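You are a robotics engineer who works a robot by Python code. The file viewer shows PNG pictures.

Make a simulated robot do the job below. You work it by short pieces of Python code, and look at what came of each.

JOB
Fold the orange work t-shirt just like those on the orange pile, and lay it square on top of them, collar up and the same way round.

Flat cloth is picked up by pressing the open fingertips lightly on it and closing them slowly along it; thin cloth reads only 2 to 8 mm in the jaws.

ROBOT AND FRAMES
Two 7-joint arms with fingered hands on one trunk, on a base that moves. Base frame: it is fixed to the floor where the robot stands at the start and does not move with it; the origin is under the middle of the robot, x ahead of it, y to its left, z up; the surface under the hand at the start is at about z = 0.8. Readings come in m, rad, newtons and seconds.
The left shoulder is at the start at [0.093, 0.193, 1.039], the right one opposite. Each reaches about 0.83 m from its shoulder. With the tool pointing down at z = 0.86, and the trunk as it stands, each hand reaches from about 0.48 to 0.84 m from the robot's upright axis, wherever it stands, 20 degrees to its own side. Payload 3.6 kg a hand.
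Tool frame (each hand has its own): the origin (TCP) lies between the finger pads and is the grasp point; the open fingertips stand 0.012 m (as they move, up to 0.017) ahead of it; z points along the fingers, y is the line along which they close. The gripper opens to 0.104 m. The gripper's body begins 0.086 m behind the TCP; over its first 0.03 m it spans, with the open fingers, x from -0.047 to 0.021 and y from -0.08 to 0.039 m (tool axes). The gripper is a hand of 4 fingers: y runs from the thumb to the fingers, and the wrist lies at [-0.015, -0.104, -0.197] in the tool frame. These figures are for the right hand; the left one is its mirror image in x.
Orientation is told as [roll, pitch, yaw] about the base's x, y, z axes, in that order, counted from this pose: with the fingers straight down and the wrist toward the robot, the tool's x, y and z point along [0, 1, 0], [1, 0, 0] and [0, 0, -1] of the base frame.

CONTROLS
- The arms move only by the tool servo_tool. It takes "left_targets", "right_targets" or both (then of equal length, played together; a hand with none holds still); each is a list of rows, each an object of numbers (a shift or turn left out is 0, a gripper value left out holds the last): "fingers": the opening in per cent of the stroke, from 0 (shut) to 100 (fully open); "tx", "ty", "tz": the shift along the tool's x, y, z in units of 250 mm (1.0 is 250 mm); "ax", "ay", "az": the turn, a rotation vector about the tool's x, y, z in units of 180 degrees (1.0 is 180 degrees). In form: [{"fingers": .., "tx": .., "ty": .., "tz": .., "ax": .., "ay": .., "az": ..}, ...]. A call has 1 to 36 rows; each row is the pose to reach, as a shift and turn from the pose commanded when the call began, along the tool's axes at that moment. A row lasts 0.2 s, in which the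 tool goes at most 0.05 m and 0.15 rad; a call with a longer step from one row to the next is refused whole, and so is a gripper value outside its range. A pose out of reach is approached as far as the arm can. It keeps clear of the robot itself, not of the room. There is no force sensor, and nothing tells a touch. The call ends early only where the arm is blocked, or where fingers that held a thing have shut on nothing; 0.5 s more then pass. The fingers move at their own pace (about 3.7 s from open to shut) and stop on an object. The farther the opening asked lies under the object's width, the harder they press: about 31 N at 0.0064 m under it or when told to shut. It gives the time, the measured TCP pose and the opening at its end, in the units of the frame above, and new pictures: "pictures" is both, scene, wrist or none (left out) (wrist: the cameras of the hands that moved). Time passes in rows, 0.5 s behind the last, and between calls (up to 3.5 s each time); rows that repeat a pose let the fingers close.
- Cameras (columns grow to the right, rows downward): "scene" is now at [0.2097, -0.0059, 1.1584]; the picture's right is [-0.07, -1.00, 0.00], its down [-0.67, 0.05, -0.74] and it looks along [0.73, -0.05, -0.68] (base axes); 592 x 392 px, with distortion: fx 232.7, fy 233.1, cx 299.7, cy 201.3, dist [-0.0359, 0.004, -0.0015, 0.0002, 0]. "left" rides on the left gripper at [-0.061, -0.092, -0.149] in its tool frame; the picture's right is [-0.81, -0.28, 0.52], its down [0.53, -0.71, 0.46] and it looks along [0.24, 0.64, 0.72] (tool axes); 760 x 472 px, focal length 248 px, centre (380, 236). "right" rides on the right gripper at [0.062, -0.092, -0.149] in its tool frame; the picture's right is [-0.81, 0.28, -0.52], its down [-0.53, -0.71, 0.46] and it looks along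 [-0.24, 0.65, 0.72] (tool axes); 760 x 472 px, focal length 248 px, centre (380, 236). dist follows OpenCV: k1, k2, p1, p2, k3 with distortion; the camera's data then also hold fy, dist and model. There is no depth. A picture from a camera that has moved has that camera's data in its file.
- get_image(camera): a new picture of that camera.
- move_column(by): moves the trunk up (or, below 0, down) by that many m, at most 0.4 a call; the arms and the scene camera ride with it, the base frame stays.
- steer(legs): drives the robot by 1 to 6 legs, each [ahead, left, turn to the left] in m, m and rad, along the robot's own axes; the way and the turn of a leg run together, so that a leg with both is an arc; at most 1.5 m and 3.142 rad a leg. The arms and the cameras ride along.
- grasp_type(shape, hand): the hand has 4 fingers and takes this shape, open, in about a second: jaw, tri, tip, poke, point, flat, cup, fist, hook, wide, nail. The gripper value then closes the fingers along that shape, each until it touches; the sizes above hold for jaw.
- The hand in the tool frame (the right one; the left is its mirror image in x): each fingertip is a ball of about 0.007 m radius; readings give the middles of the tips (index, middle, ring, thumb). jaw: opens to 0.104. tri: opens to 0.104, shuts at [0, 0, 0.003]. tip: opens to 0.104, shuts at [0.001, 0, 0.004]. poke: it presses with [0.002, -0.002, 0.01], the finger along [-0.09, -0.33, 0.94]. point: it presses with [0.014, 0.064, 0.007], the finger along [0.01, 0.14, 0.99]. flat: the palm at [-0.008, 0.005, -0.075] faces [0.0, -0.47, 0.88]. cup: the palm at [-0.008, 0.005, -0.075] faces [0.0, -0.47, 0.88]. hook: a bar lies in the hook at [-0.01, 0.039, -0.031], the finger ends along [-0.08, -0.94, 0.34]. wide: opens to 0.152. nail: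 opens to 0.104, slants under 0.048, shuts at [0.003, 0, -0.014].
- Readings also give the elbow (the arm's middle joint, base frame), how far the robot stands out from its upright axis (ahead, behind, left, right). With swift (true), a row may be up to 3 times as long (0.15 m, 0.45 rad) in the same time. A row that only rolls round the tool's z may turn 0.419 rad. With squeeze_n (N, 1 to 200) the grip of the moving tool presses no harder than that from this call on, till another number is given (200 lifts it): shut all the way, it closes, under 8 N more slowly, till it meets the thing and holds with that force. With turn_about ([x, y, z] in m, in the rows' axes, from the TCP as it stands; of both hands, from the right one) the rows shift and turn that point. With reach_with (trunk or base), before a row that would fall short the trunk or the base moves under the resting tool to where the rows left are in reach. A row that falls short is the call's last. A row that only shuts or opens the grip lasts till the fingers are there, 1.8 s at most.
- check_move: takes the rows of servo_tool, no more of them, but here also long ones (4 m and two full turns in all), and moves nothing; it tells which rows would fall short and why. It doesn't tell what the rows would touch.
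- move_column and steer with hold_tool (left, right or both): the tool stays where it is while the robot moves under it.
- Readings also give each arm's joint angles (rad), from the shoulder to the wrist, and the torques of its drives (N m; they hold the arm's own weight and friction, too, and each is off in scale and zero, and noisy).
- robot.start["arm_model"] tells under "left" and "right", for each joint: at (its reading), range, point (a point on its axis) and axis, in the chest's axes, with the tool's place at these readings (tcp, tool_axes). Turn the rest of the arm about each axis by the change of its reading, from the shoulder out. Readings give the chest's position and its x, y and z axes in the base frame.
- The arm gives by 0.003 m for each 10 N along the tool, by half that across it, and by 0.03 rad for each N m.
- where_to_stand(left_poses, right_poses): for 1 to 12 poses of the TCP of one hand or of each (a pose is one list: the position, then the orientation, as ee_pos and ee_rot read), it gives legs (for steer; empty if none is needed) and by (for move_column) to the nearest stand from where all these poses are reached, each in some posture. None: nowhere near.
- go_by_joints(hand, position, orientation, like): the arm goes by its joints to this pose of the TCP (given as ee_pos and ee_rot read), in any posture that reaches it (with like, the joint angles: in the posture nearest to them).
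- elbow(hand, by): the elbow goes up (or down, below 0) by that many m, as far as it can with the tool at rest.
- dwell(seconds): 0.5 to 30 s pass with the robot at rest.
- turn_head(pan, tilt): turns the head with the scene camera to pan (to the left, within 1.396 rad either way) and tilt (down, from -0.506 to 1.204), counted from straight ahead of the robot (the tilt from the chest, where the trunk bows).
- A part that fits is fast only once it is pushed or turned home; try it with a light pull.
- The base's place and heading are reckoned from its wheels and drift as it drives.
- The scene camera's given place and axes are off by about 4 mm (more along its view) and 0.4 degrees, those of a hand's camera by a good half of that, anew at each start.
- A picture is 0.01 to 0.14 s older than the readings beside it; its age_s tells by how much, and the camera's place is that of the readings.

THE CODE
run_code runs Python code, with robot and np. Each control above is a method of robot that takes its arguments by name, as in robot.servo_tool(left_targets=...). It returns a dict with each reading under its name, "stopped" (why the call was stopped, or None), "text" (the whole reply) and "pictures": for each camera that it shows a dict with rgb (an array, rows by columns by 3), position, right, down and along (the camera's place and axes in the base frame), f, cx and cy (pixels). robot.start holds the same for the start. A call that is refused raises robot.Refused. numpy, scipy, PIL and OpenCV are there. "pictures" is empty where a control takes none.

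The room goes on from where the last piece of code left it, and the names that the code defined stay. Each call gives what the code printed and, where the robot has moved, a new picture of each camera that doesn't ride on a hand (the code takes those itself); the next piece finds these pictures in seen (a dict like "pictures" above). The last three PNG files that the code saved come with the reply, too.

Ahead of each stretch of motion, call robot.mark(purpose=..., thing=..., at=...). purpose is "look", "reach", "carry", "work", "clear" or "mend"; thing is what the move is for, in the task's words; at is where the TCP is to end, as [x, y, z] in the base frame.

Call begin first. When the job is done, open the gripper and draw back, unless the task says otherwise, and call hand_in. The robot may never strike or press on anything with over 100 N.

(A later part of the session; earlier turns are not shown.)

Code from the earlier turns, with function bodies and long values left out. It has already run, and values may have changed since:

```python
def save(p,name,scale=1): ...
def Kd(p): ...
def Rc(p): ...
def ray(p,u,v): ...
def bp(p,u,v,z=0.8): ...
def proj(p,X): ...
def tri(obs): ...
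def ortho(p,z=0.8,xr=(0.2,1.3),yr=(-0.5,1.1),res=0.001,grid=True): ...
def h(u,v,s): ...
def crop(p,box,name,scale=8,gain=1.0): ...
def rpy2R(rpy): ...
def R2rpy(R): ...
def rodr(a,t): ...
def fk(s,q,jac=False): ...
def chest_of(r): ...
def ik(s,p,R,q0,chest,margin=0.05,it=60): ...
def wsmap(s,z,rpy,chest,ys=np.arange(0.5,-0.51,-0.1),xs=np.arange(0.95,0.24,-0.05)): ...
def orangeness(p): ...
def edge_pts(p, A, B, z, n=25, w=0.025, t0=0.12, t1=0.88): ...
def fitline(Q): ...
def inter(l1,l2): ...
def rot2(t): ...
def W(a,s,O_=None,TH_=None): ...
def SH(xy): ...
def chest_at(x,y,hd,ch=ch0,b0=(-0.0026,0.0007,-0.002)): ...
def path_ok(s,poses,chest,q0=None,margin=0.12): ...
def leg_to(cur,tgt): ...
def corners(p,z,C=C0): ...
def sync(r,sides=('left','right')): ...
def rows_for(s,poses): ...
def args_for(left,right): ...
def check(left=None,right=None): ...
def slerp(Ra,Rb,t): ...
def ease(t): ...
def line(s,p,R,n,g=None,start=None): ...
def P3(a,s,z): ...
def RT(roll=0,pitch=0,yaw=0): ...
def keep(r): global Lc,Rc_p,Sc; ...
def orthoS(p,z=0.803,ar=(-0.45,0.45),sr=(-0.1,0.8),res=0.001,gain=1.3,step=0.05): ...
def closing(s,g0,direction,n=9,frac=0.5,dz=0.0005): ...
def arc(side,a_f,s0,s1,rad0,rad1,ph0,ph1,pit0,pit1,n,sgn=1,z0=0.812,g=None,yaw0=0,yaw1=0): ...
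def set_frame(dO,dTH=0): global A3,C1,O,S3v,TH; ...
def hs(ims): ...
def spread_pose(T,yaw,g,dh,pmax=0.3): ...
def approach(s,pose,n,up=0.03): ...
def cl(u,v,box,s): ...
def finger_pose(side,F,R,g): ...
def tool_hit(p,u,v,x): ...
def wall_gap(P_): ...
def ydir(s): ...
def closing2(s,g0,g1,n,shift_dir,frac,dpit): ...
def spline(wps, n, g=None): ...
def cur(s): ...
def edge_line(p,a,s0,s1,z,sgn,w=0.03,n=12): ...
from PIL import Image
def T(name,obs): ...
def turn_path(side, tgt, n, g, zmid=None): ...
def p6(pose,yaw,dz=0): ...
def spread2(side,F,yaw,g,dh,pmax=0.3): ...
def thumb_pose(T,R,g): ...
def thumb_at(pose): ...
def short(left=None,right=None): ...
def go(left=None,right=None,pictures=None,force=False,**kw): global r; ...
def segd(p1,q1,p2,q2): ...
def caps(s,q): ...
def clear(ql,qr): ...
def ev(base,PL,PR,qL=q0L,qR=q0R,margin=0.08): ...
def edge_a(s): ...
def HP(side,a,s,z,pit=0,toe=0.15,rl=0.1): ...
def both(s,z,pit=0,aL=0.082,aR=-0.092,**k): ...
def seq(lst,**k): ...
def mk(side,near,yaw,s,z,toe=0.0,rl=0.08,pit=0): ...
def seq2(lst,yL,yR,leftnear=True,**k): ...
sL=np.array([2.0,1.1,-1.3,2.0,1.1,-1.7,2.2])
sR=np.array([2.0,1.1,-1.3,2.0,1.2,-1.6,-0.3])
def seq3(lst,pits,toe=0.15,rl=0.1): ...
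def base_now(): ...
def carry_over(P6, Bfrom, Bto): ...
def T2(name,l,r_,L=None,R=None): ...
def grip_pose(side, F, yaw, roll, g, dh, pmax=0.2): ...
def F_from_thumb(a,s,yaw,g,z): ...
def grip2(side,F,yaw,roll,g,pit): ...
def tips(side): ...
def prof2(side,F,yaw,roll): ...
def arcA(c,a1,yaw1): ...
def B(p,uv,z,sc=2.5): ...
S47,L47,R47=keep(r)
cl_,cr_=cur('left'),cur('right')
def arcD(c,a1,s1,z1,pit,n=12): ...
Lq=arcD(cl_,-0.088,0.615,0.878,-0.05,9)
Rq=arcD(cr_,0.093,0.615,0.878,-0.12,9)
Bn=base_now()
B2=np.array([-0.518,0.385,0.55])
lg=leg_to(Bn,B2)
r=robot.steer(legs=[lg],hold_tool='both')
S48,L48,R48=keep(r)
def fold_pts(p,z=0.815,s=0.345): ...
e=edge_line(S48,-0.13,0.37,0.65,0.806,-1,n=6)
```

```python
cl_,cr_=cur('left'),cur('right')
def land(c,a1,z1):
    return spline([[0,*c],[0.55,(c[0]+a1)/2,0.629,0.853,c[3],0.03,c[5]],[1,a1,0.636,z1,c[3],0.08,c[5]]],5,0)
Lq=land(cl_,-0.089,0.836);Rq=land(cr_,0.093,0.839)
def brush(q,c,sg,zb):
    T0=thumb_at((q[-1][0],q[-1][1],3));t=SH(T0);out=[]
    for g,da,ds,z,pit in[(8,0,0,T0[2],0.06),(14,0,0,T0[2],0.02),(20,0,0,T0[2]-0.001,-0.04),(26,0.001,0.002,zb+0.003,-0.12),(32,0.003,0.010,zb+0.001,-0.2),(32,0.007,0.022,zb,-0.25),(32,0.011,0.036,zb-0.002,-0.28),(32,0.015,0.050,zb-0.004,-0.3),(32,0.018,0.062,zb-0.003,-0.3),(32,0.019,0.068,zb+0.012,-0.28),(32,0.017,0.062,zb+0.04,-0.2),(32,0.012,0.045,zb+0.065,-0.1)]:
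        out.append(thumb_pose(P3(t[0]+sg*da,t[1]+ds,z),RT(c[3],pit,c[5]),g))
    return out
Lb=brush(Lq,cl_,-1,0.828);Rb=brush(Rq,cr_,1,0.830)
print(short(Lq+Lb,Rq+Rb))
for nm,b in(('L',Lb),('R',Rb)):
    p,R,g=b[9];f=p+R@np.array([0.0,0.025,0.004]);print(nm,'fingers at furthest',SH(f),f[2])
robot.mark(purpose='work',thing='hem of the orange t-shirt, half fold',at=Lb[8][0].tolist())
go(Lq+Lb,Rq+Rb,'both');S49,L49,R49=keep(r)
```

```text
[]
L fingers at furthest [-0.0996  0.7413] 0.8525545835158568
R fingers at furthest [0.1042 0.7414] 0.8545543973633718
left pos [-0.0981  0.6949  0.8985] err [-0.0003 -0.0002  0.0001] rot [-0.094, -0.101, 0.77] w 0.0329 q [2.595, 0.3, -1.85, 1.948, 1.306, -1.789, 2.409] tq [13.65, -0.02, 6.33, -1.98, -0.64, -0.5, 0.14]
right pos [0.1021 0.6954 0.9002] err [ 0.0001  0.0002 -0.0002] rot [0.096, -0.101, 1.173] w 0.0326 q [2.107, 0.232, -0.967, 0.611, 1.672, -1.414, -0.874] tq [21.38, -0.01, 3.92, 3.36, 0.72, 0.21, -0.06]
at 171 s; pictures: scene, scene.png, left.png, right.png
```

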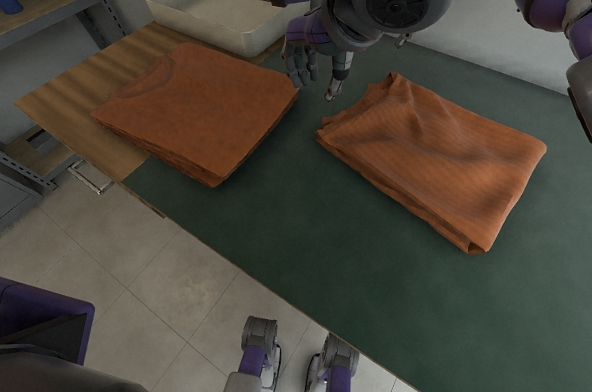

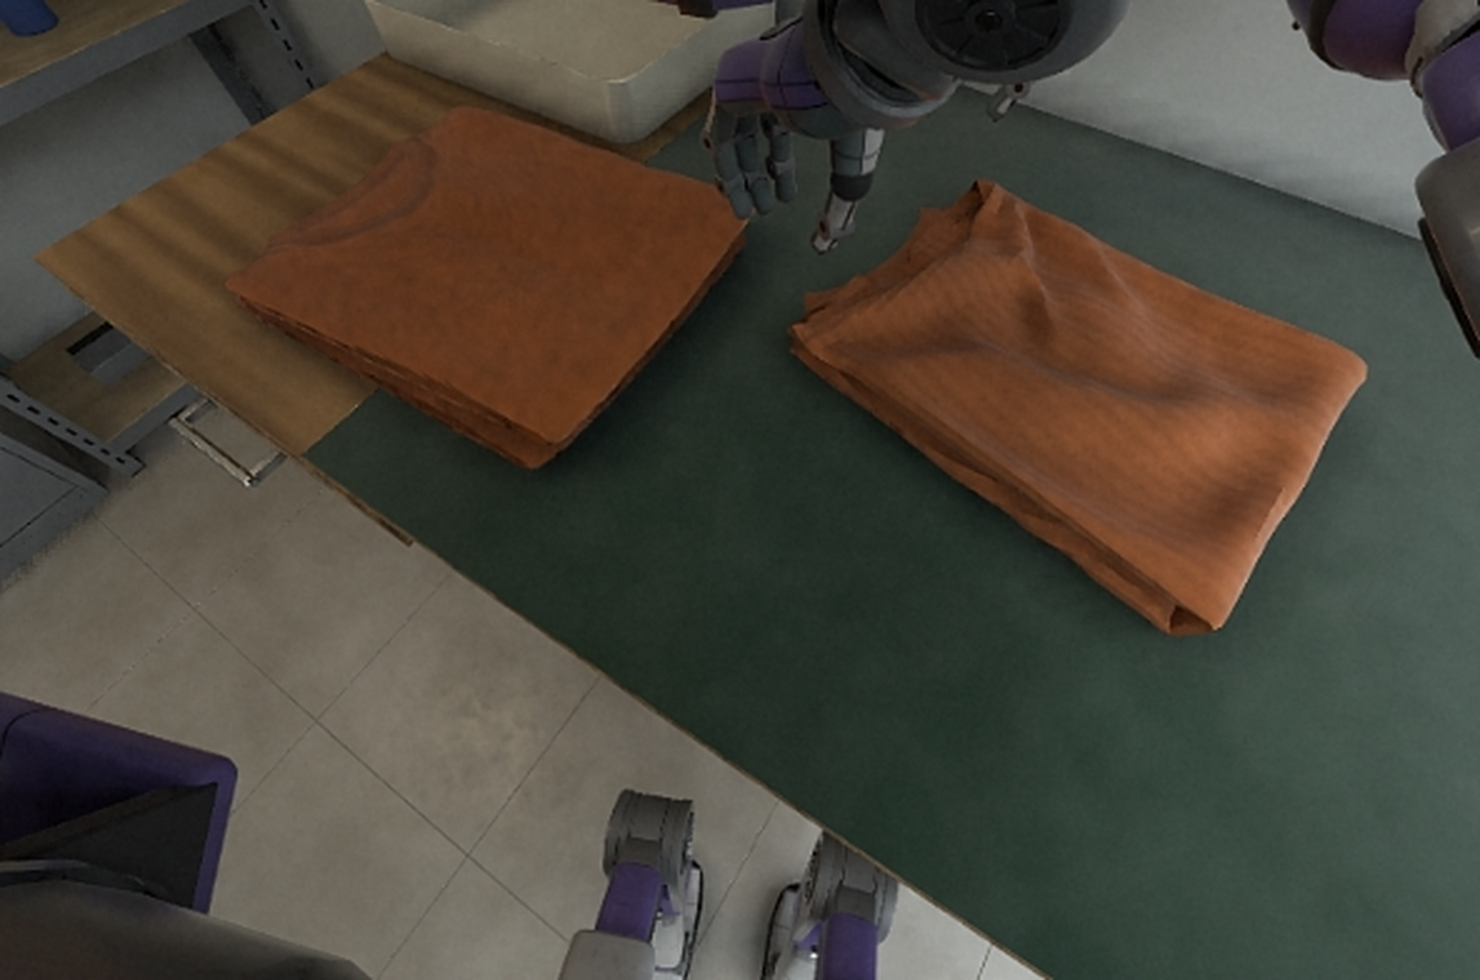

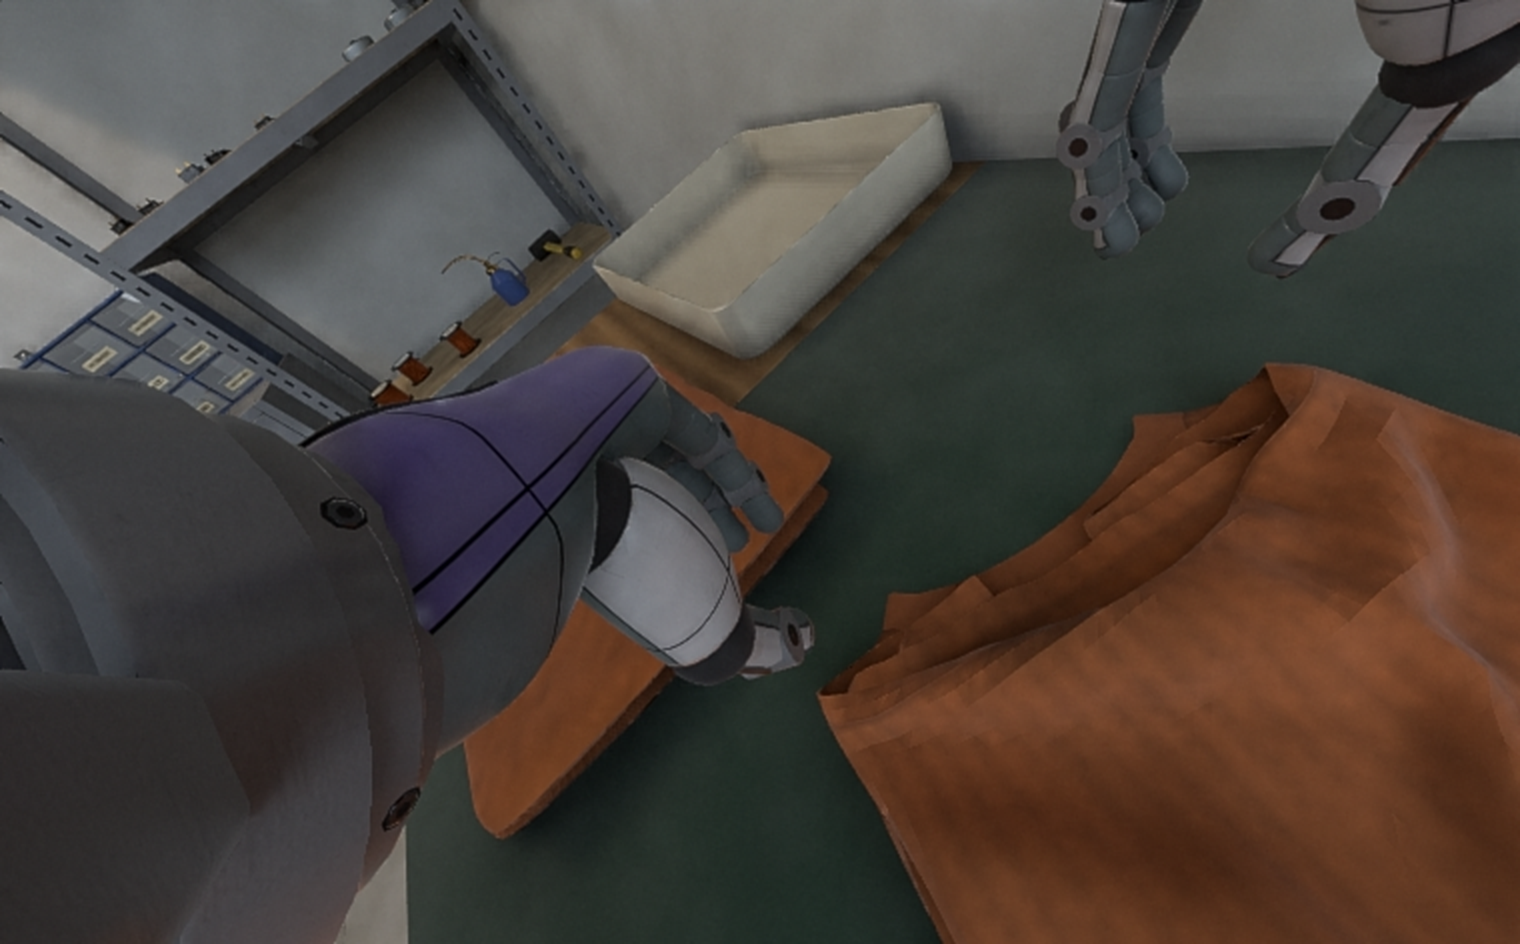

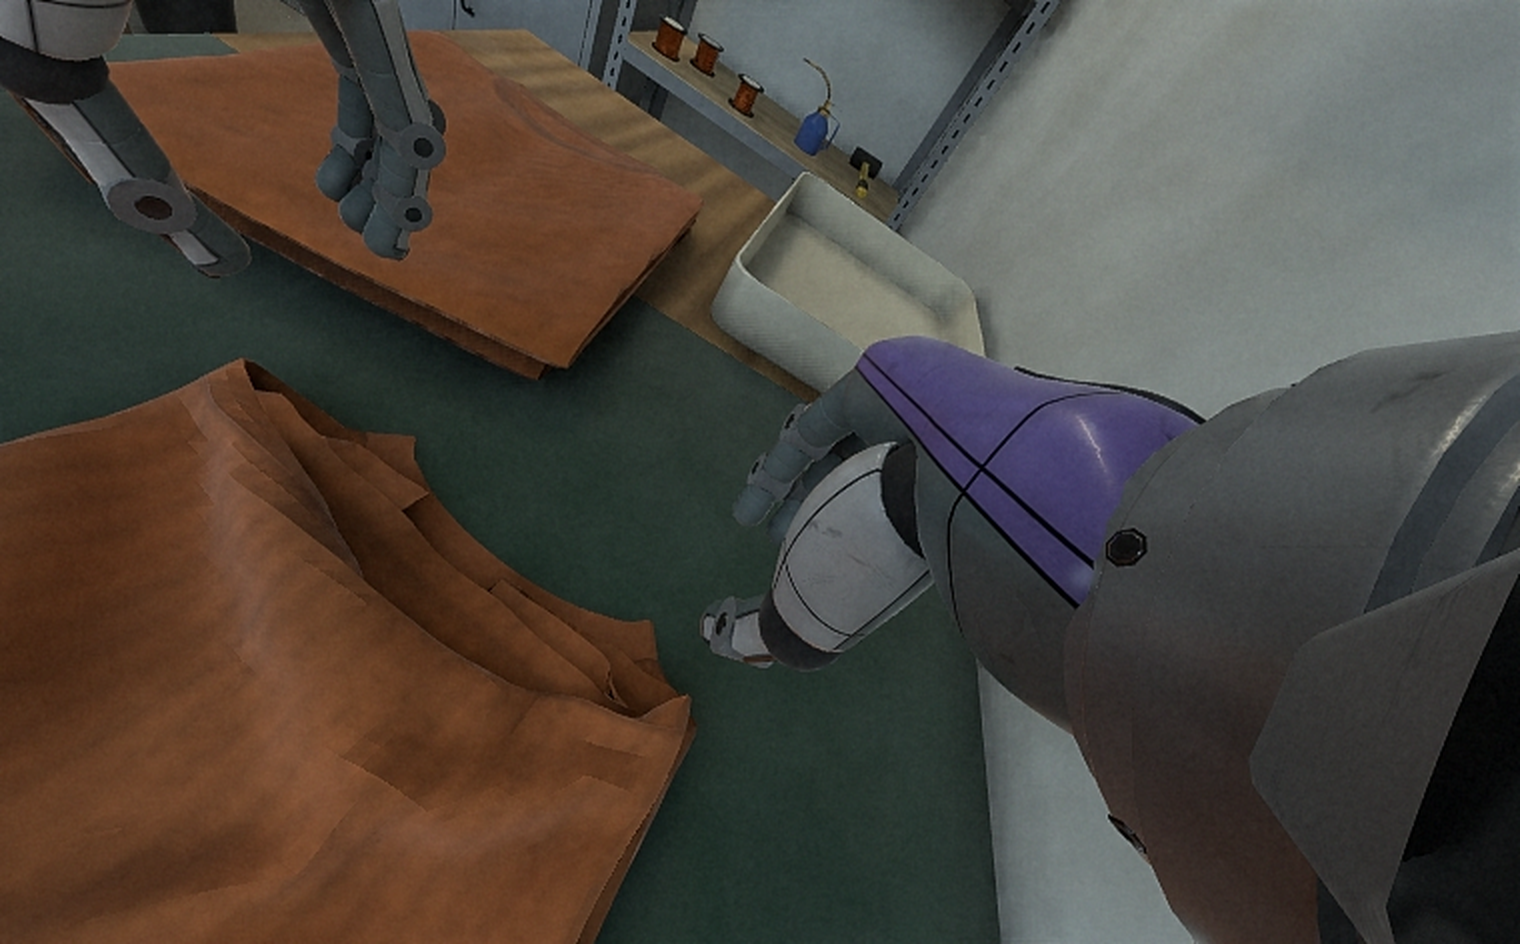

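```python
print(fold_pts(S49,0.815,0.355))
T('hem near',[(L49,*h(818,693,2)),(R49,*h(244,359,2)),(S49,*h(790,328,2.5))]);T('hem far',[(L49,*h(1267,364,2)),(R49,*h(690,696,2)),(S49,*h(978,181,2.5))])
T('neck far',[(L49,*h(1133,416,2)),(R49,*h(652,622,2))]);T('neck near',[(L49,*h(889,593,2)),(R49,*h(414,437,2))])
T('flap n',[(L49,*h(975,577,2)),(R49,*h(429,492,2))])
T('pile far fold',[(L49,*h(831,457,2)),(R49,*h(568,368,2)),(S48,*h(756,206,2.5))])
T('pile near fold',[(L49,*h(497,835,2)),(S49,*h(556,445,2.5))])
T('pile far sh',[(R49,*h(702,205,2)),(S49,*h(455,108,2.5))])
Image.fromarray(orthoS(S49,0.825,(-0.45,0.2),(0.28,1.15),0.0006,1.5)).save('c.png')
crop(S49,(300,60,570,270),'a.png',5,1.6)
crop(S49,(80,30,310,200),'b.png',6,1.8)
```

```text
[[-0.11, 0.359], [-0.064, 0.359], [-0.018, 0.357], [0.028, 0.355], [0.074, 0.355], [0.12, 0.353]]
hem near [-0.1199  0.68    0.8276] [0.0014 0.001  0.0018]
hem far [0.1181 0.6743 0.8288] [0.0017 0.0008 0.0009]
neck far [0.0878 0.7068 0.7989] [0.0004 0.0004]
neck near [-0.0658  0.7094  0.8026] [0.0002 0.0002]
flap n [-0.0311  0.6846  0.8146] [0.0012 0.0012]
pile far fold [-0.0409  0.7867  0.8305] [0.0021 0.0007 0.0018]
pile near fold [-0.297   0.7217  0.8303] [0.0013 0.0013]
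pile far sh [-0.1233  1.0999  0.8287] [0.0043 0.0043]
at 171 s; pictures: c.png, a.png, b.png
```

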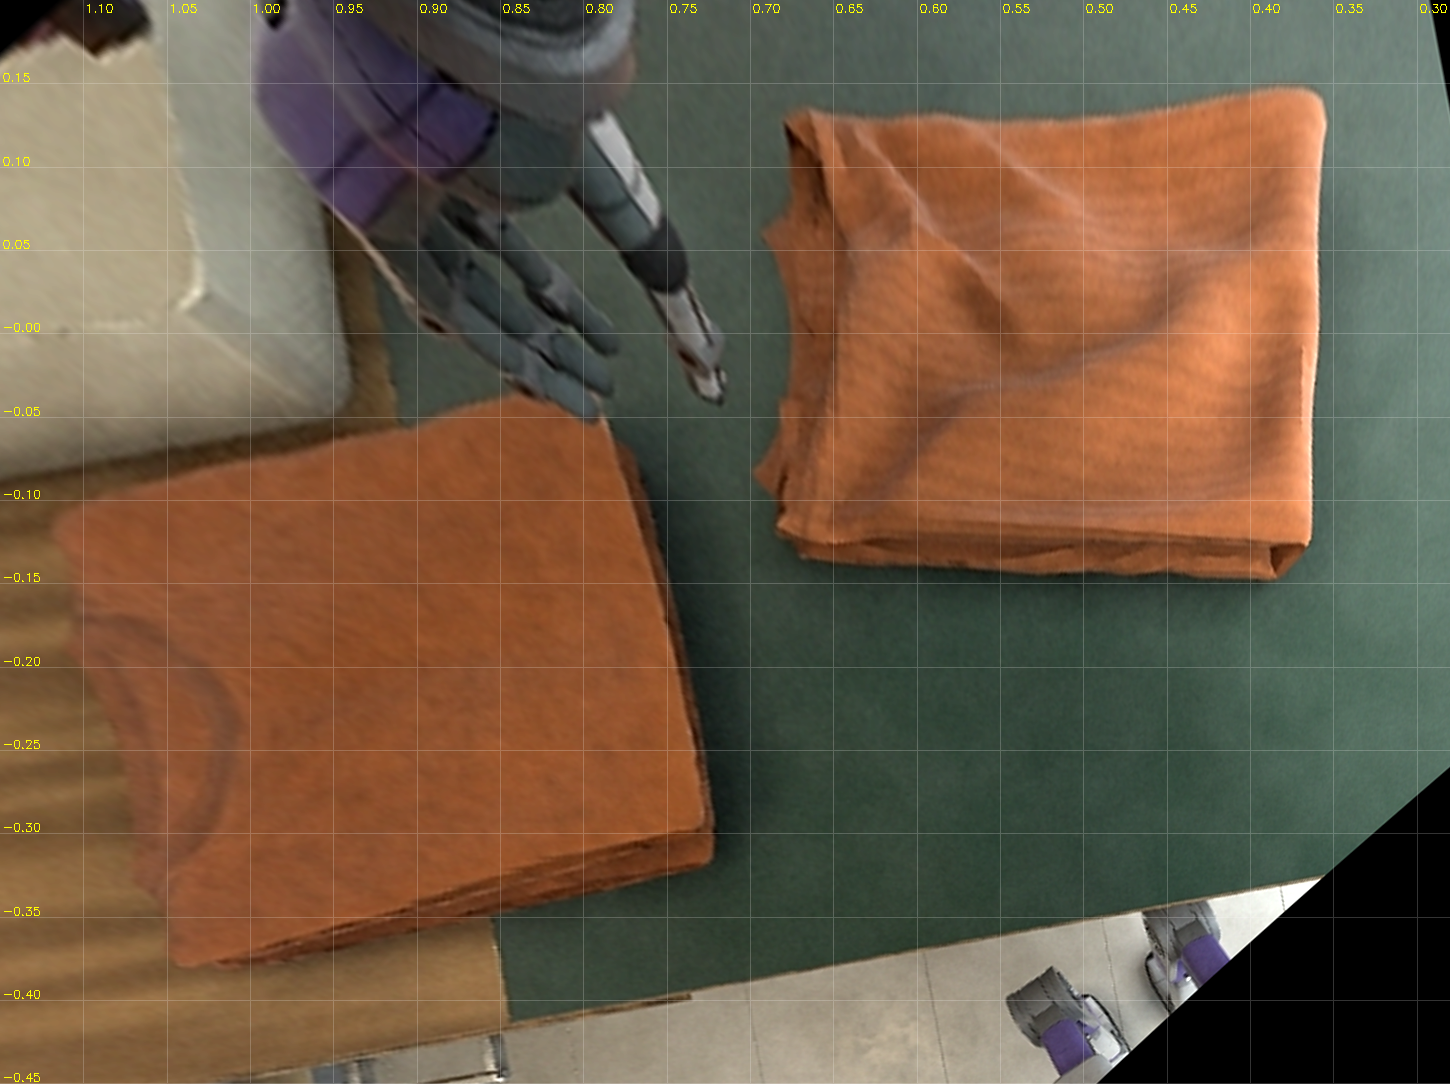

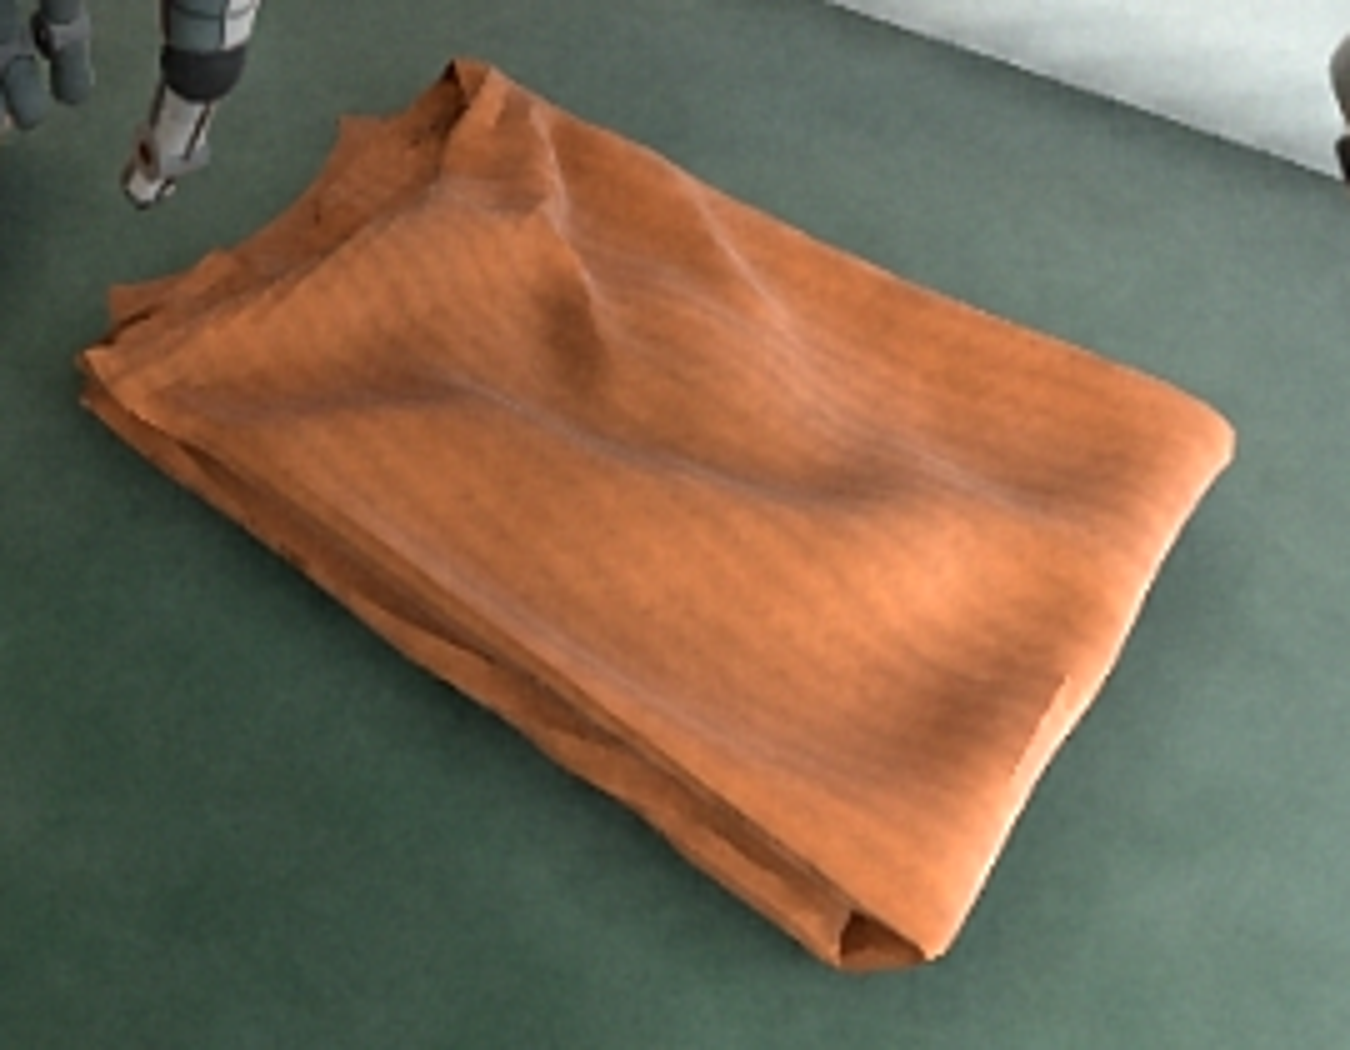

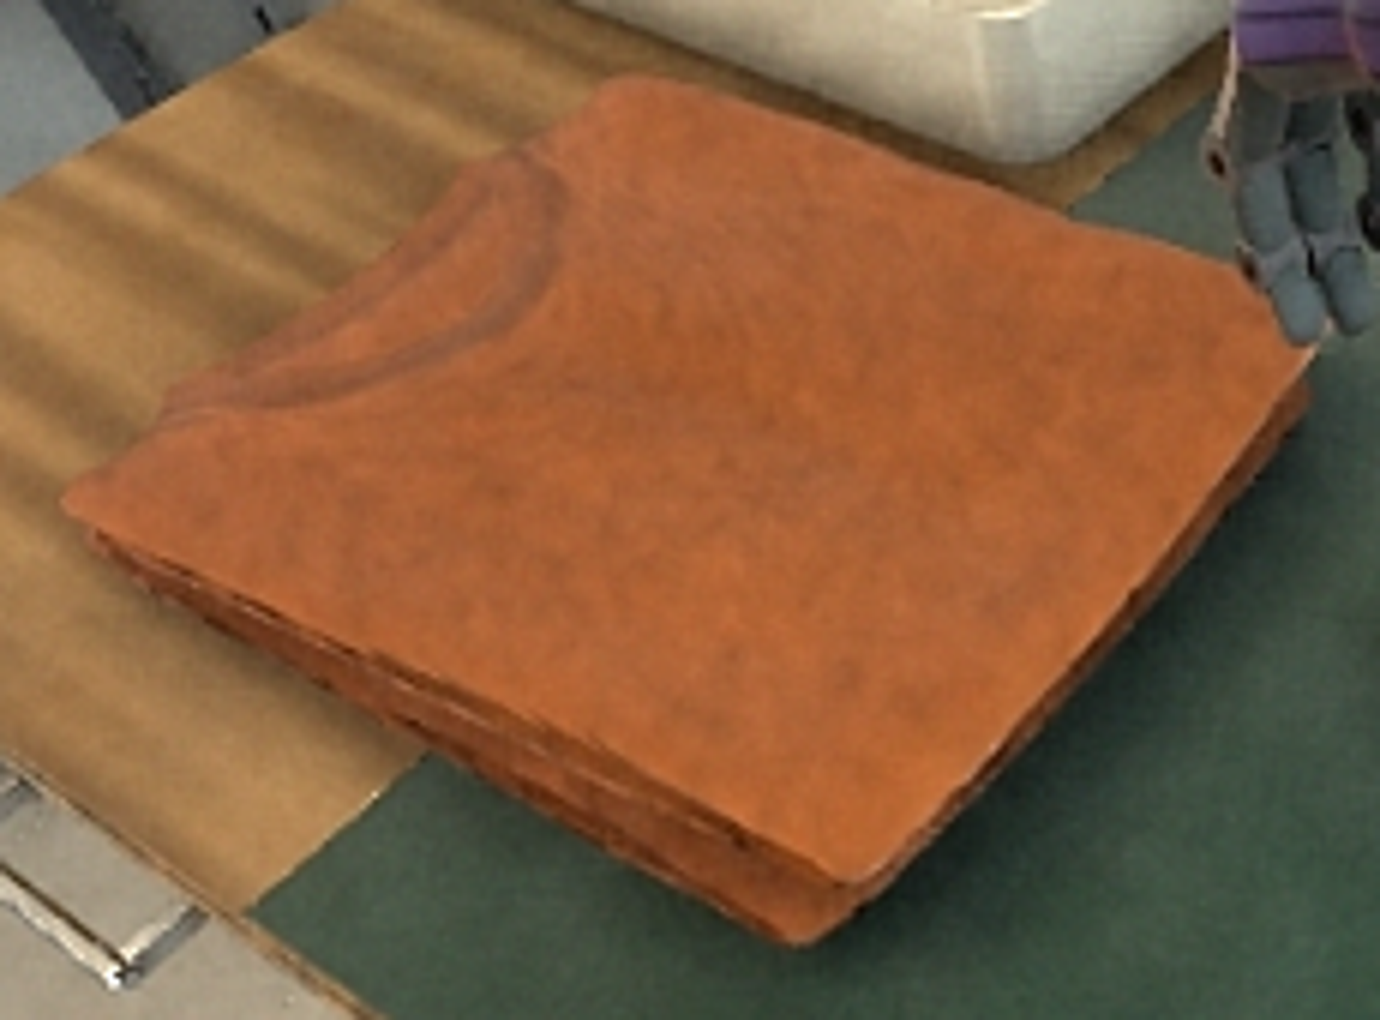

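```python
PO=np.array([-0.169,0.754]);PH=0.255
def PP(a,s): return PO+rot2(PH)@np.array([a,s])
def place6(side,s,z,pit,hw=0.10,toe=0.12,rl=0.08):
    p=PP(-hw if side=='left' else hw,s)
    return [p[0],p[1],z,-rl if side=='left' else rl,pit,PH+np.pi/2+(-toe if side=='left' else toe)]
lay=[(0.35,1.2,-0.9),(0.33,1.16,-0.9),(0.25,1.07,-0.7),(0.15,0.97,-0.5),(0.06,0.89,-0.3),(0.02,0.86,-0.15),(-0.02,0.86,-0.1)]
LP=[place6('left',*v) for v in lay];RP=[place6('right',*v) for v in lay]
res=[]
for hd in(0.8,0.95,1.1,1.25):
  for s_ in np.arange(0.25,0.62,0.05):
    for a_ in np.arange(-0.72,-0.5,0.04):
        if a_>edge_a(s_)-0.2: continue
        eL,eR,c,QL,QR=ev((a_,s_,hd),LP[::-1],RP[::-1],sL,sR,margin=0.2)
        res.append((round(max(eL,eR),3),round(c,3),hd,round(s_,2),round(a_,2),round(edge_a(s_)-a_,2),round(QR[:,3].min(),2),round(np.abs(QL[:,5]).max(),2)))
for x in sorted(res)[:30]: print(x)
```

```text
(np.float64(0.031), np.float64(0.064), 1.1, np.float64(0.4), np.float64(-0.56), np.float64(0.22), np.float64(0.23), np.float64(1.81))
(np.float64(0.044), np.float64(0.055), 1.25, np.float64(0.35), np.float64(-0.56), np.float64(0.23), np.float64(0.23), np.float64(1.81))
(np.float64(0.044), np.float64(0.074), 1.25, np.float64(0.4), np.float64(-0.56), np.float64(0.22), np.float64(0.23), np.float64(1.81))
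(np.float64(0.047), np.float64(0.051), 1.1, np.float64(0.4), np.float64(-0.6), np.float64(0.26), np.float64(0.23), np.float64(1.81))
(np.float64(0.053), np.float64(0.059), 1.1, np.float64(0.45), np.float64(-0.56), np.float64(0.21), np.float64(0.44), np.float64(1.81))
(np.float64(0.054), np.float64(0.043), 0.95, np.float64(0.45), np.float64(-0.64), np.float64(0.29), np.float64(0.23), np.float64(1.81))
(np.float64(0.055), np.float64(0.05), 0.95, np.float64(0.4), np.float64(-0.56), np.float64(0.22), np.float64(0.23), np.float64(1.81))
(np.float64(0.057), np.float64(0.075), 1.1, np.float64(0.45), np.float64(-0.6), np.float64(0.25), np.float64(0.23), np.float64(1.81))
(np.float64(0.06), np.float64(0.044), 1.25, np.float64(0.35), np.float64(-0.6), np.float64(0.27), np.float64(0.23), np.float64(1.81))
(np.float64(0.064), np.float64(0.038), 1.1, np.float64(0.4), np.float64(-0.64), np.float64(0.3), np.float64(0.23), np.float64(1.81))
(np.float64(0.065), np.float64(0.06), 0.95, np.float64(0.45), np.float64(-0.6), np.float64(0.25), np.float64(0.23), np.float64(1.81))
(np.float64(0.067), np.float64(0.045), 1.1, np.float64(0.35), np.float64(-0.56), np.float64(0.23), np.float64(0.23), np.float64(1.8))
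(np.float64(0.067), np.float64(0.049), 1.25, np.float64(0.3), np.float64(-0.52), np.float64(0.2), np.float64(0.23), np.float64(1.76))
(np.float64(0.067), np.float64(0.065), 1.25, np.float64(0.4), np.float64(-0.6), np.float64(0.26), np.float64(0.23), np.float64(1.81))
(np.float64(0.07), np.float64(0.039), 0.95, np.float64(0.4), np.float64(-0.6), np.float64(0.26), np.float64(0.23), np.float64(1.81))
(np.float64(0.071), np.float64(0.049), 1.25, np.float64(0.45), np.float64(-0.56), np.float64(0.21), np.float64(0.82), np.float64(1.81))
(np.float64(0.073), np.float64(0.03), 0.95, np.float64(0.45), np.float64(-0.68), np.float64(0.33), np.float64(0.23), np.float64(1.81))
(np.float64(0.077), np.float64(0.04), 0.8, np.float64(0.45), np.float64(-0.64), np.float64(0.29), np.float64(0.23), np.float64(1.81))
(np.float64(0.077), np.float64(0.04), 1.25, np.float64(0.35), np.float64(-0.64), np.float64(0.31), np.float64(0.23), np.float64(1.81))
(np.float64(0.077), np.float64(0.059), 1.1, np.float64(0.45), np.float64(-0.64), np.float64(0.29), np.float64(0.23), np.float64(1.81))
(np.float64(0.077), np.float64(0.067), 0.95, np.float64(0.45), np.float64(-0.56), np.float64(0.21), np.float64(0.23), np.float64(1.81))
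(np.float64(0.08), np.float64(0.047), 0.8, np.float64(0.4), np.float64(-0.56), np.float64(0.22), np.float64(0.23), np.float64(1.81))
(np.float64(0.081), np.float64(0.041), 1.25, np.float64(0.3), np.float64(-0.56), np.float64(0.24), np.float64(0.23), np.float64(1.78))
(np.float64(0.081), np.float64(0.062), 0.95, np.float64(0.5), np.float64(-0.64), np.float64(0.28), np.float64(0.23), np.float64(1.81))
(np.float64(0.082), np.float64(0.036), 1.1, np.float64(0.35), np.float64(-0.6), np.float64(0.27), np.float64(0.23), np.float64(1.81))
(np.float64(0.083), np.float64(0.026), 1.1, np.float64(0.4), np.float64(-0.68), np.float64(0.34), np.float64(0.23), np.float64(1.81))
(np.float64(0.085), np.float64(0.037), 1.1, np.float64(0.5), np.float64(-0.56), np.float64(0.2), np.float64(0.96), np.float64(1.81))
(np.float64(0.086), np.float64(0.002), 0.8, np.float64(0.5), np.float64(-0.72), np.float64(0.36), np.float64(0.23), np.float64(1.81))
(np.float64(0.086), np.float64(0.036), 0.8, np.float64(0.5), np.float64(-0.68), np.float64(0.32), np.float64(0.23), np.float64(1.81))
(np.float64(0.086), np.float64(0.057), 1.1, np.float64(0.5), np.float64(-0.6), np.float64(0.24), np.float64(0.73), np.float64(1.81))
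at 171 s; pictures: none, as the robot has not moved
```

```python
print(base_now(), np.round(cur('left'),3), np.round(cur('right'),3))
def ev2(base,PL,PR,qL,qR,margin=0.1,ch=None):
    ch=chest_at(*base) if ch is None else ch
    rows=[]
    for a,b in zip(PL,PR):
        qL,eL=ik('left',a[:3],rpy2R(a[3:]),qL,ch,margin=margin,it=60);qR,eR=ik('right',b[:3],rpy2R(b[3:]),qR,ch,margin=margin,it=60)
        rows.append((eL,eR,clear(qL,qR),qL,qR))
    return rows
def show(rows):
    for eL,eR,c,qL,qR in rows: print('%.3f %.3f %+.2f'%(eL,eR,c),qL.round(2),qR.round(2))
for b in [(-0.57,0.40,1.1),(-0.60,0.45,1.0)]:
    print(b);show(ev2(b,LP[::-1],RP[::-1],sL,sR))
def pick6(side,s,z,pit,hw=0.10,toe=0.12,rl=0.08):
    return [0.003+(hw if side=='left' else -hw),s,z,-rl if side=='left' else rl,pit,-np.pi/2+(-toe if side=='left' else toe)]
up=[(0.40,0.88,0.35),(0.40,0.82,0.35),(0.42,0.90,0.1),(0.46,1.0,-0.3),(0.50,1.1,-0.6),(0.52,1.2,-0.85)]
LU=[pick6('left',*v) for v in up];RU=[pick6('right',*v) for v in up]
mL=sR*[1,1,1,1,1,1,1];mR=sL.copy()
res=[]
for hd in(-0.4,-0.6,-0.8,-0.95):
  for s_ in np.arange(0.45,0.72,0.05):
    for a_ in np.arange(-0.66,-0.49,0.03):
        if a_>edge_a(s_)-0.175: continue
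        rows=ev2((a_,s_,hd),LU,RU,mL,mR,0.12)
        res.append((round(max(max(x[0],x[1]) for x in rows),3),round(min(x[2] for x in rows),3),hd,round(float(s_),2),round(float(a_),2),round(float(edge_a(s_)-a_),2)))
for x in sorted(res)[:12]: print([float(v) for v in x])
b=sorted(res)[0];show(ev2((b[4],b[3],b[2]),LU,RU,mL,mR,0.12))
```

```text
[-0.5204  0.3888  0.549 ] [-0.098  0.695  0.898 -0.098 -0.1    1.359] [ 0.102  0.695  0.9    0.096 -0.1    1.766]
(-0.57, 0.4, 1.1)
0.000 0.000 +0.07 [ 2.49 -0.25 -1.74  1.77  1.35 -1.88  2.58] [ 1.82  1.24 -1.08  1.67  1.88 -1.08 -0.51]
0.000 0.000 +0.07 [ 2.5  -0.18 -1.79  1.8   1.3  -1.86  2.54] [ 1.83  1.14 -1.08  1.6   1.85 -1.04 -0.5 ]
0.000 0.000 +0.08 [ 2.58 -0.14 -1.83  1.83  1.25 -1.9   2.5 ] [ 1.83  1.08 -1.04  1.55  1.91 -0.96 -0.54]
0.000 0.000 +0.08 [ 2.74  0.01 -1.9   1.84  1.14 -1.88  2.29] [ 1.95  0.85 -0.98  1.35  1.91 -0.92 -0.54]
0.000 0.000 +0.09 [ 2.87  0.17 -1.96  1.75  0.95 -1.79  2.01] [ 2.13  0.52 -0.91  0.93  1.93 -0.91 -0.68]
0.000 0.014 +0.07 [ 2.86  0.27 -1.94  1.58  0.68 -1.68  1.76] [ 2.42  0.1  -0.72  0.13  2.05 -0.96 -1.14]
0.000 0.039 +0.04 [ 2.87  0.29 -1.87  1.46  0.67 -1.62  1.62] [ 2.49  0.04 -0.69  0.13  2.01 -0.95 -1.13]
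(-0.6, 0.45, 1.0)
0.006 0.000 +0.06 [ 2.5  -0.3  -1.74  1.72  1.43 -1.91  2.68] [ 1.84  1.2  -1.08  1.61  1.93 -1.14 -0.63]
0.000 0.000 +0.07 [ 2.52 -0.25 -1.79  1.75  1.39 -1.9   2.65] [ 1.84  1.11 -1.09  1.56  1.91 -1.1  -0.61]
0.000 0.000 +0.08 [ 2.64 -0.22 -1.86  1.79  1.4  -1.91  2.61] [ 1.84  1.05 -1.04  1.51  1.98 -1.02 -0.64]
0.000 0.000 +0.08 [ 2.83 -0.06 -1.94  1.84  1.32 -1.91  2.42] [ 1.96  0.83 -0.98  1.33  1.99 -0.97 -0.63]
0.011 0.000 +0.08 [ 2.87  0.17 -1.93  1.79  1.01 -1.91  2.07] [ 2.13  0.51 -0.92  0.95  2.   -0.95 -0.72]
0.000 0.008 +0.08 [ 2.86  0.3  -1.88  1.69  0.69 -1.88  1.77] [ 2.4   0.11 -0.77  0.19  2.11 -1.01 -1.11]
0.000 0.128 +0.07 [ 2.87  0.33 -1.81  1.59  0.65 -1.82  1.63] [ 2.41  0.11 -0.76  0.28  2.04 -0.95 -1.01]
[0.109, -0.002, -0.6, 0.7, -0.66, 0.26]
[0.111, -0.002, -0.4, 0.7, -0.63, 0.23]
[0.112, 0.003, -0.6, 0.7, -0.63, 0.23]
[0.118, -0.007, -0.4, 0.65, -0.66, 0.27]
[0.122, -0.009, -0.6, 0.7, -0.6, 0.2]
[0.126, -0.01, -0.4, 0.7, -0.6, 0.2]
[0.131, 0.0, -0.4, 0.65, -0.63, 0.24]
[0.132, -0.004, -0.4, 0.7, -0.66, 0.26]
[0.134, 0.003, -0.8, 0.7, -0.6, 0.2]
[0.137, 0.014, -0.8, 0.7, -0.63, 0.23]
[0.142, -0.005, -0.6, 0.65, -0.66, 0.27]
[0.144, 0.002, -0.6, 0.65, -0.63, 0.24]
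0.099 0.000 +0.01 [ 2.21  0.3  -1.28  0.55  1.55 -1.43 -0.81] [ 2.23 -0.07 -1.37  0.88  1.16 -1.74  1.79]
0.098 0.000 +0.01 [ 2.15  0.31 -1.42  0.55  1.67 -1.31 -0.83] [ 2.12 -0.06 -1.42  0.91  1.11 -1.66  1.82]
0.076 0.000 -0.00 [ 2.25  0.4  -1.41  0.55  1.9  -1.31 -0.93] [ 2.29 -0.16 -1.47  0.97  1.05 -1.82  1.9 ]
0.056 0.023 +0.03 [ 2.3   0.54 -1.25  0.53  2.15 -1.34 -1.06] [ 2.63 -0.28 -1.75  1.06  1.2  -1.89  2.01]
0.060 0.072 +0.07 [ 2.35  0.62 -1.08  0.49  2.27 -1.41 -1.08] [ 2.85 -0.28 -1.8   1.18  1.16 -1.89  1.95]
0.060 0.109 +0.09 [ 2.38  0.67 -0.9   0.55  2.34 -1.36 -1.  ] [ 2.85 -0.28 -1.66  1.1   0.76 -1.89  1.64]
at 171 s; pictures: none, as the robot has not moved
```

```python
def pair(ca,cs,ang,z,pit,hw=0.10,toe=0.12,rl=0.08):
    # ang: direction from the right hand to the left hand (shirt frame)
    d=np.array([np.cos(ang),np.sin(ang)])*hw;yaw=ang-np.pi/2
    return [ca+d[0],cs+d[1],z,-rl,pit,yaw-toe],[ca-d[0],cs-d[1],z,rl,pit,yaw+toe]
def unzip(ps): return [p[0] for p in ps],[p[1] for p in ps]
res=[]
low=[pair(0.003,0.395,0,0.88,0.35),pair(0.003,0.395,0,0.815,0.35),pair(0.003,0.39,0,0.9,0.1)]
for hd in(-0.4,-0.55,-0.7,-0.85):
  for s_ in np.arange(0.42,0.66,0.04):
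    for a_ in np.arange(-0.60,-0.49,0.02):
        if a_>edge_a(s_)-0.17: continue
        rows=ev2((a_,s_,hd),*unzip(low),mL,mR,0.15)
        res.append((round(max(max(x[0],x[1]) for x in rows),3),round(min(x[2] for x in rows),3),hd,round(float(s_),2),round(float(a_),2),round(float(edge_a(s_)-a_),2),round(min(x[3][3] for x in rows),2)))
for x in sorted(res)[:14]: print([float(v) for v in x])
```

```text
[0.0, -0.015, -0.4, 0.5, -0.58, 0.22, 0.33]
[0.0, -0.001, -0.4, 0.46, -0.58, 0.23, 0.64]
[0.0, 0.005, -0.4, 0.54, -0.56, 0.19, 0.42]
[0.0, 0.013, -0.55, 0.54, -0.58, 0.21, 0.62]
[0.0, 0.014, -0.7, 0.62, -0.58, 0.2, 0.44]
[0.0, 0.017, -0.4, 0.5, -0.56, 0.2, 0.71]
[0.0, 0.018, -0.7, 0.66, -0.56, 0.17, 0.33]
[0.0, 0.019, -0.4, 0.46, -0.56, 0.21, 0.87]
[0.0, 0.026, -0.55, 0.58, -0.56, 0.19, 0.63]
[0.0, 0.027, -0.7, 0.58, -0.58, 0.21, 0.74]
[0.0, 0.03, -0.4, 0.54, -0.54, 0.17, 0.73]
[0.0, 0.033, -0.55, 0.54, -0.56, 0.19, 0.85]
[0.0, 0.034, -0.55, 0.5, -0.56, 0.2, 0.99]
[0.0, 0.034, -0.4, 0.46, -0.54, 0.19, 1.04]
at 171 s; pictures: none, as the robot has not moved
```

```python
yL=np.pi/2-0.15;yR=np.pi/2+0.15
def ear(side,a,s,yaw,roll,g):
    # fingers' point (a,s), fingers at z .8245, thumb a little lower
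    return grip_pose(side,P3(a,s,0.8245),yaw,roll,g,0.002,0.1)
pl=ear('left',-0.103,0.694,yL,-0.08,32);pr=ear('right',0.102,0.689,yR,0.08,32)
Lq=approach('left',pl,4,0.024);Rq=approach('right',pr,4,0.024)
for i,g in enumerate((27,22,17,12,7,0,0)):
    k=min(1,(32-g)/27)*0.013
    Lq.append(ear('left',-0.103-k*0.15,0.694-k,yL,-0.08,g));Rq.append(ear('right',0.102+k*0.15,0.689-k,yR,0.08,g))
robot.mark(purpose='reach',thing='hem corners of the orange t-shirt',at=pl[0].tolist())
go(Lq,Rq)
cl_,cr_=cur('left'),cur('right')
Lq=line('left',P3(cl_[0]-0.003,cl_[1]+0.016,0.842),RT(cl_[3],-0.14,cl_[5]),3,0);Rq=line('right',P3(cr_[0]+0.003,cr_[1]+0.016,0.842),RT(cr_[3],-0.14,cr_[5]),3,0)
robot.mark(purpose='work',thing='hem corners of the orange t-shirt',at=Lq[-1][0].tolist())
go(Lq,Rq,'both');S50,L50,R50=keep(r)
print(fold_pts(S50,0.815,0.36))
```

```text
left pos [-0.1071  0.6708  0.8271] err [-0.0003  0.0001 -0.0004] rot [-0.084, -0.101, 0.832] w 0.0026 q [2.466, 0.192, -1.93, 1.941, 1.257, -1.792, 2.608] tq [13.85, 0.48, 6.29, -1.48, -0.39, -0.62, 0.06]
right pos [0.1053 0.6661 0.8271] err [-0.0003  0.0003 -0.0004] rot [0.082, -0.094, 1.138] w 0.0 q [1.934, 0.386, -1.011, 0.859, 1.674, -1.285, -0.831] tq [20.18, 0.69, 4.59, 3.3, 0.58, 0.27, -0.01]
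left pos [-0.11    0.6873  0.842 ] err [0.     0.0004 0.    ] rot [-0.084, -0.14, 0.833] w 0.0004 q [2.519, 0.22, -1.95, 1.967, 1.264, -1.798, 2.59] tq [14.0, 0.19, 6.05, -2.05, -0.53, -0.79, 0.03]
right pos [0.1086 0.6814 0.8416] err [-0.0005 -0.0003 -0.0004] rot [0.08, -0.133, 1.136] w 0.0 q [1.963, 0.342, -0.988, 0.785, 1.688, -1.285, -0.862] tq [20.81, 0.56, 4.29, 3.53, 0.58, 0.27, -0.03]
time: 175.6
left_ee_pos: [0.8767, 0.4386, 0.842]
left_ee_rot: [-0.084, -0.14, 0.833]
left_grip_width: 0.0004
left_shape: jaw
left_fingertips: [[-0.0071, 0.0067, 0.0044], [0.0092, 0.0039, 0.0015], [0.0265, 0.0022, 0.0012], [-0.0004, 0.0017, -0.0006]]
left_joint angles: [2.519, 0.22, -1.95, 1.967, 1.264, -1.798, 2.59]
left_joint torques: [14.0, 0.19, 6.05, -2.05, -0.53, -0.79, 0.03]
left_elbow: [0.769, 0.633, 1.126]
right_ee_pos: [1.0553, 0.3125, 0.8416]
right_ee_rot: [0.08, -0.133, 1.136]
right_grip_width: 0.0
right_shape: jaw
right_fingertips: [[0.0078, 0.0034, 0.0043], [-0.0118, 0.0019, 0.0049], [-0.0271, 0.0007, -0.0001], [-0.0013, 0.0058, 0.0011]]
right_joint angles: [1.963, 0.342, -0.988, 0.785, 1.688, -1.285, -0.862]
right_joint torques: [20.81, 0.56, 4.29, 3.53, 0.58, 0.27, -0.03]
right_elbow: [0.747, 0.125, 0.984]
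left joints allow a turn about the tool's z of: [1.92, -0.698]
right joints allow a turn about the tool's z of: [2.443, -0.175]
trunk travel left (down, up): [-0.266, 0.27]
robot x, y, heading: [0.3697, 0.4179, -0.039]
stands out: [0.75, 0.29, 0.3, 0.35]
chest position: [0.4455, 0.4122, 1.0501]
chest axes: [[0.809, -0.0343, -0.5868], [0.0423, 0.9991, -0.0001], [0.5863, -0.0247, 0.8097]]
head pan, tilt: [0.199, 1.08]
stopped in row 3 (right hand): the held thing left the tool; the commanded pose is now the measured one
Traceback (most recent call last):
  File "code104", line 15, in <module>
    go(Lq,Rq,'both');S50,L50,R50=keep(r)
    ~~^^^^^^^^^^^^^^
  File "code69", line 19, in go
    print(r['text']);sync(r);raise RuntimeError('move ended early')
                             ^^^^^^^^^^^^^^^^^^^^^^^^^^^^^^^^^^^^^^
RuntimeError: move ended early
at 176 s; pictures: scene
```

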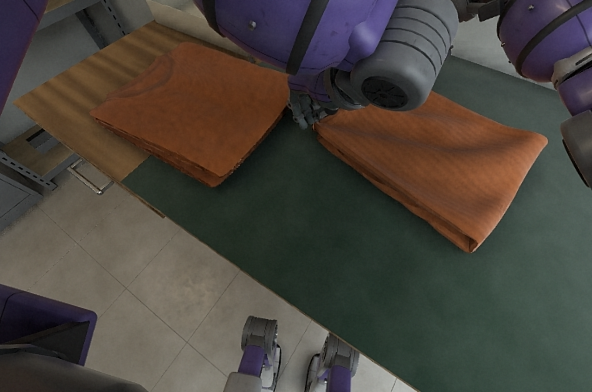

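```python
S50,L50,R50=keep(r)
print(fold_pts(S50,0.815,0.365))
print(tips('left'));print(tips('right'))
```

```text
[[-0.11, 0.372], [-0.064, 0.366], [-0.018, 0.364], [0.028, 0.363], [0.074, 0.362], [0.12, 0.359]]
[[-0.1016  0.6933  0.8392]
 [-0.1183  0.6928  0.8403]
 [-0.1356  0.6938  0.8389]
 [-0.1094  0.6888  0.8429]]
[[0.1    0.684  0.8384]
 [0.1194 0.6858 0.8361]
 [0.1351 0.6865 0.8396]
 [0.1089 0.6875 0.8412]]
at 176 s; pictures: scene.png, left.png, right.png
```

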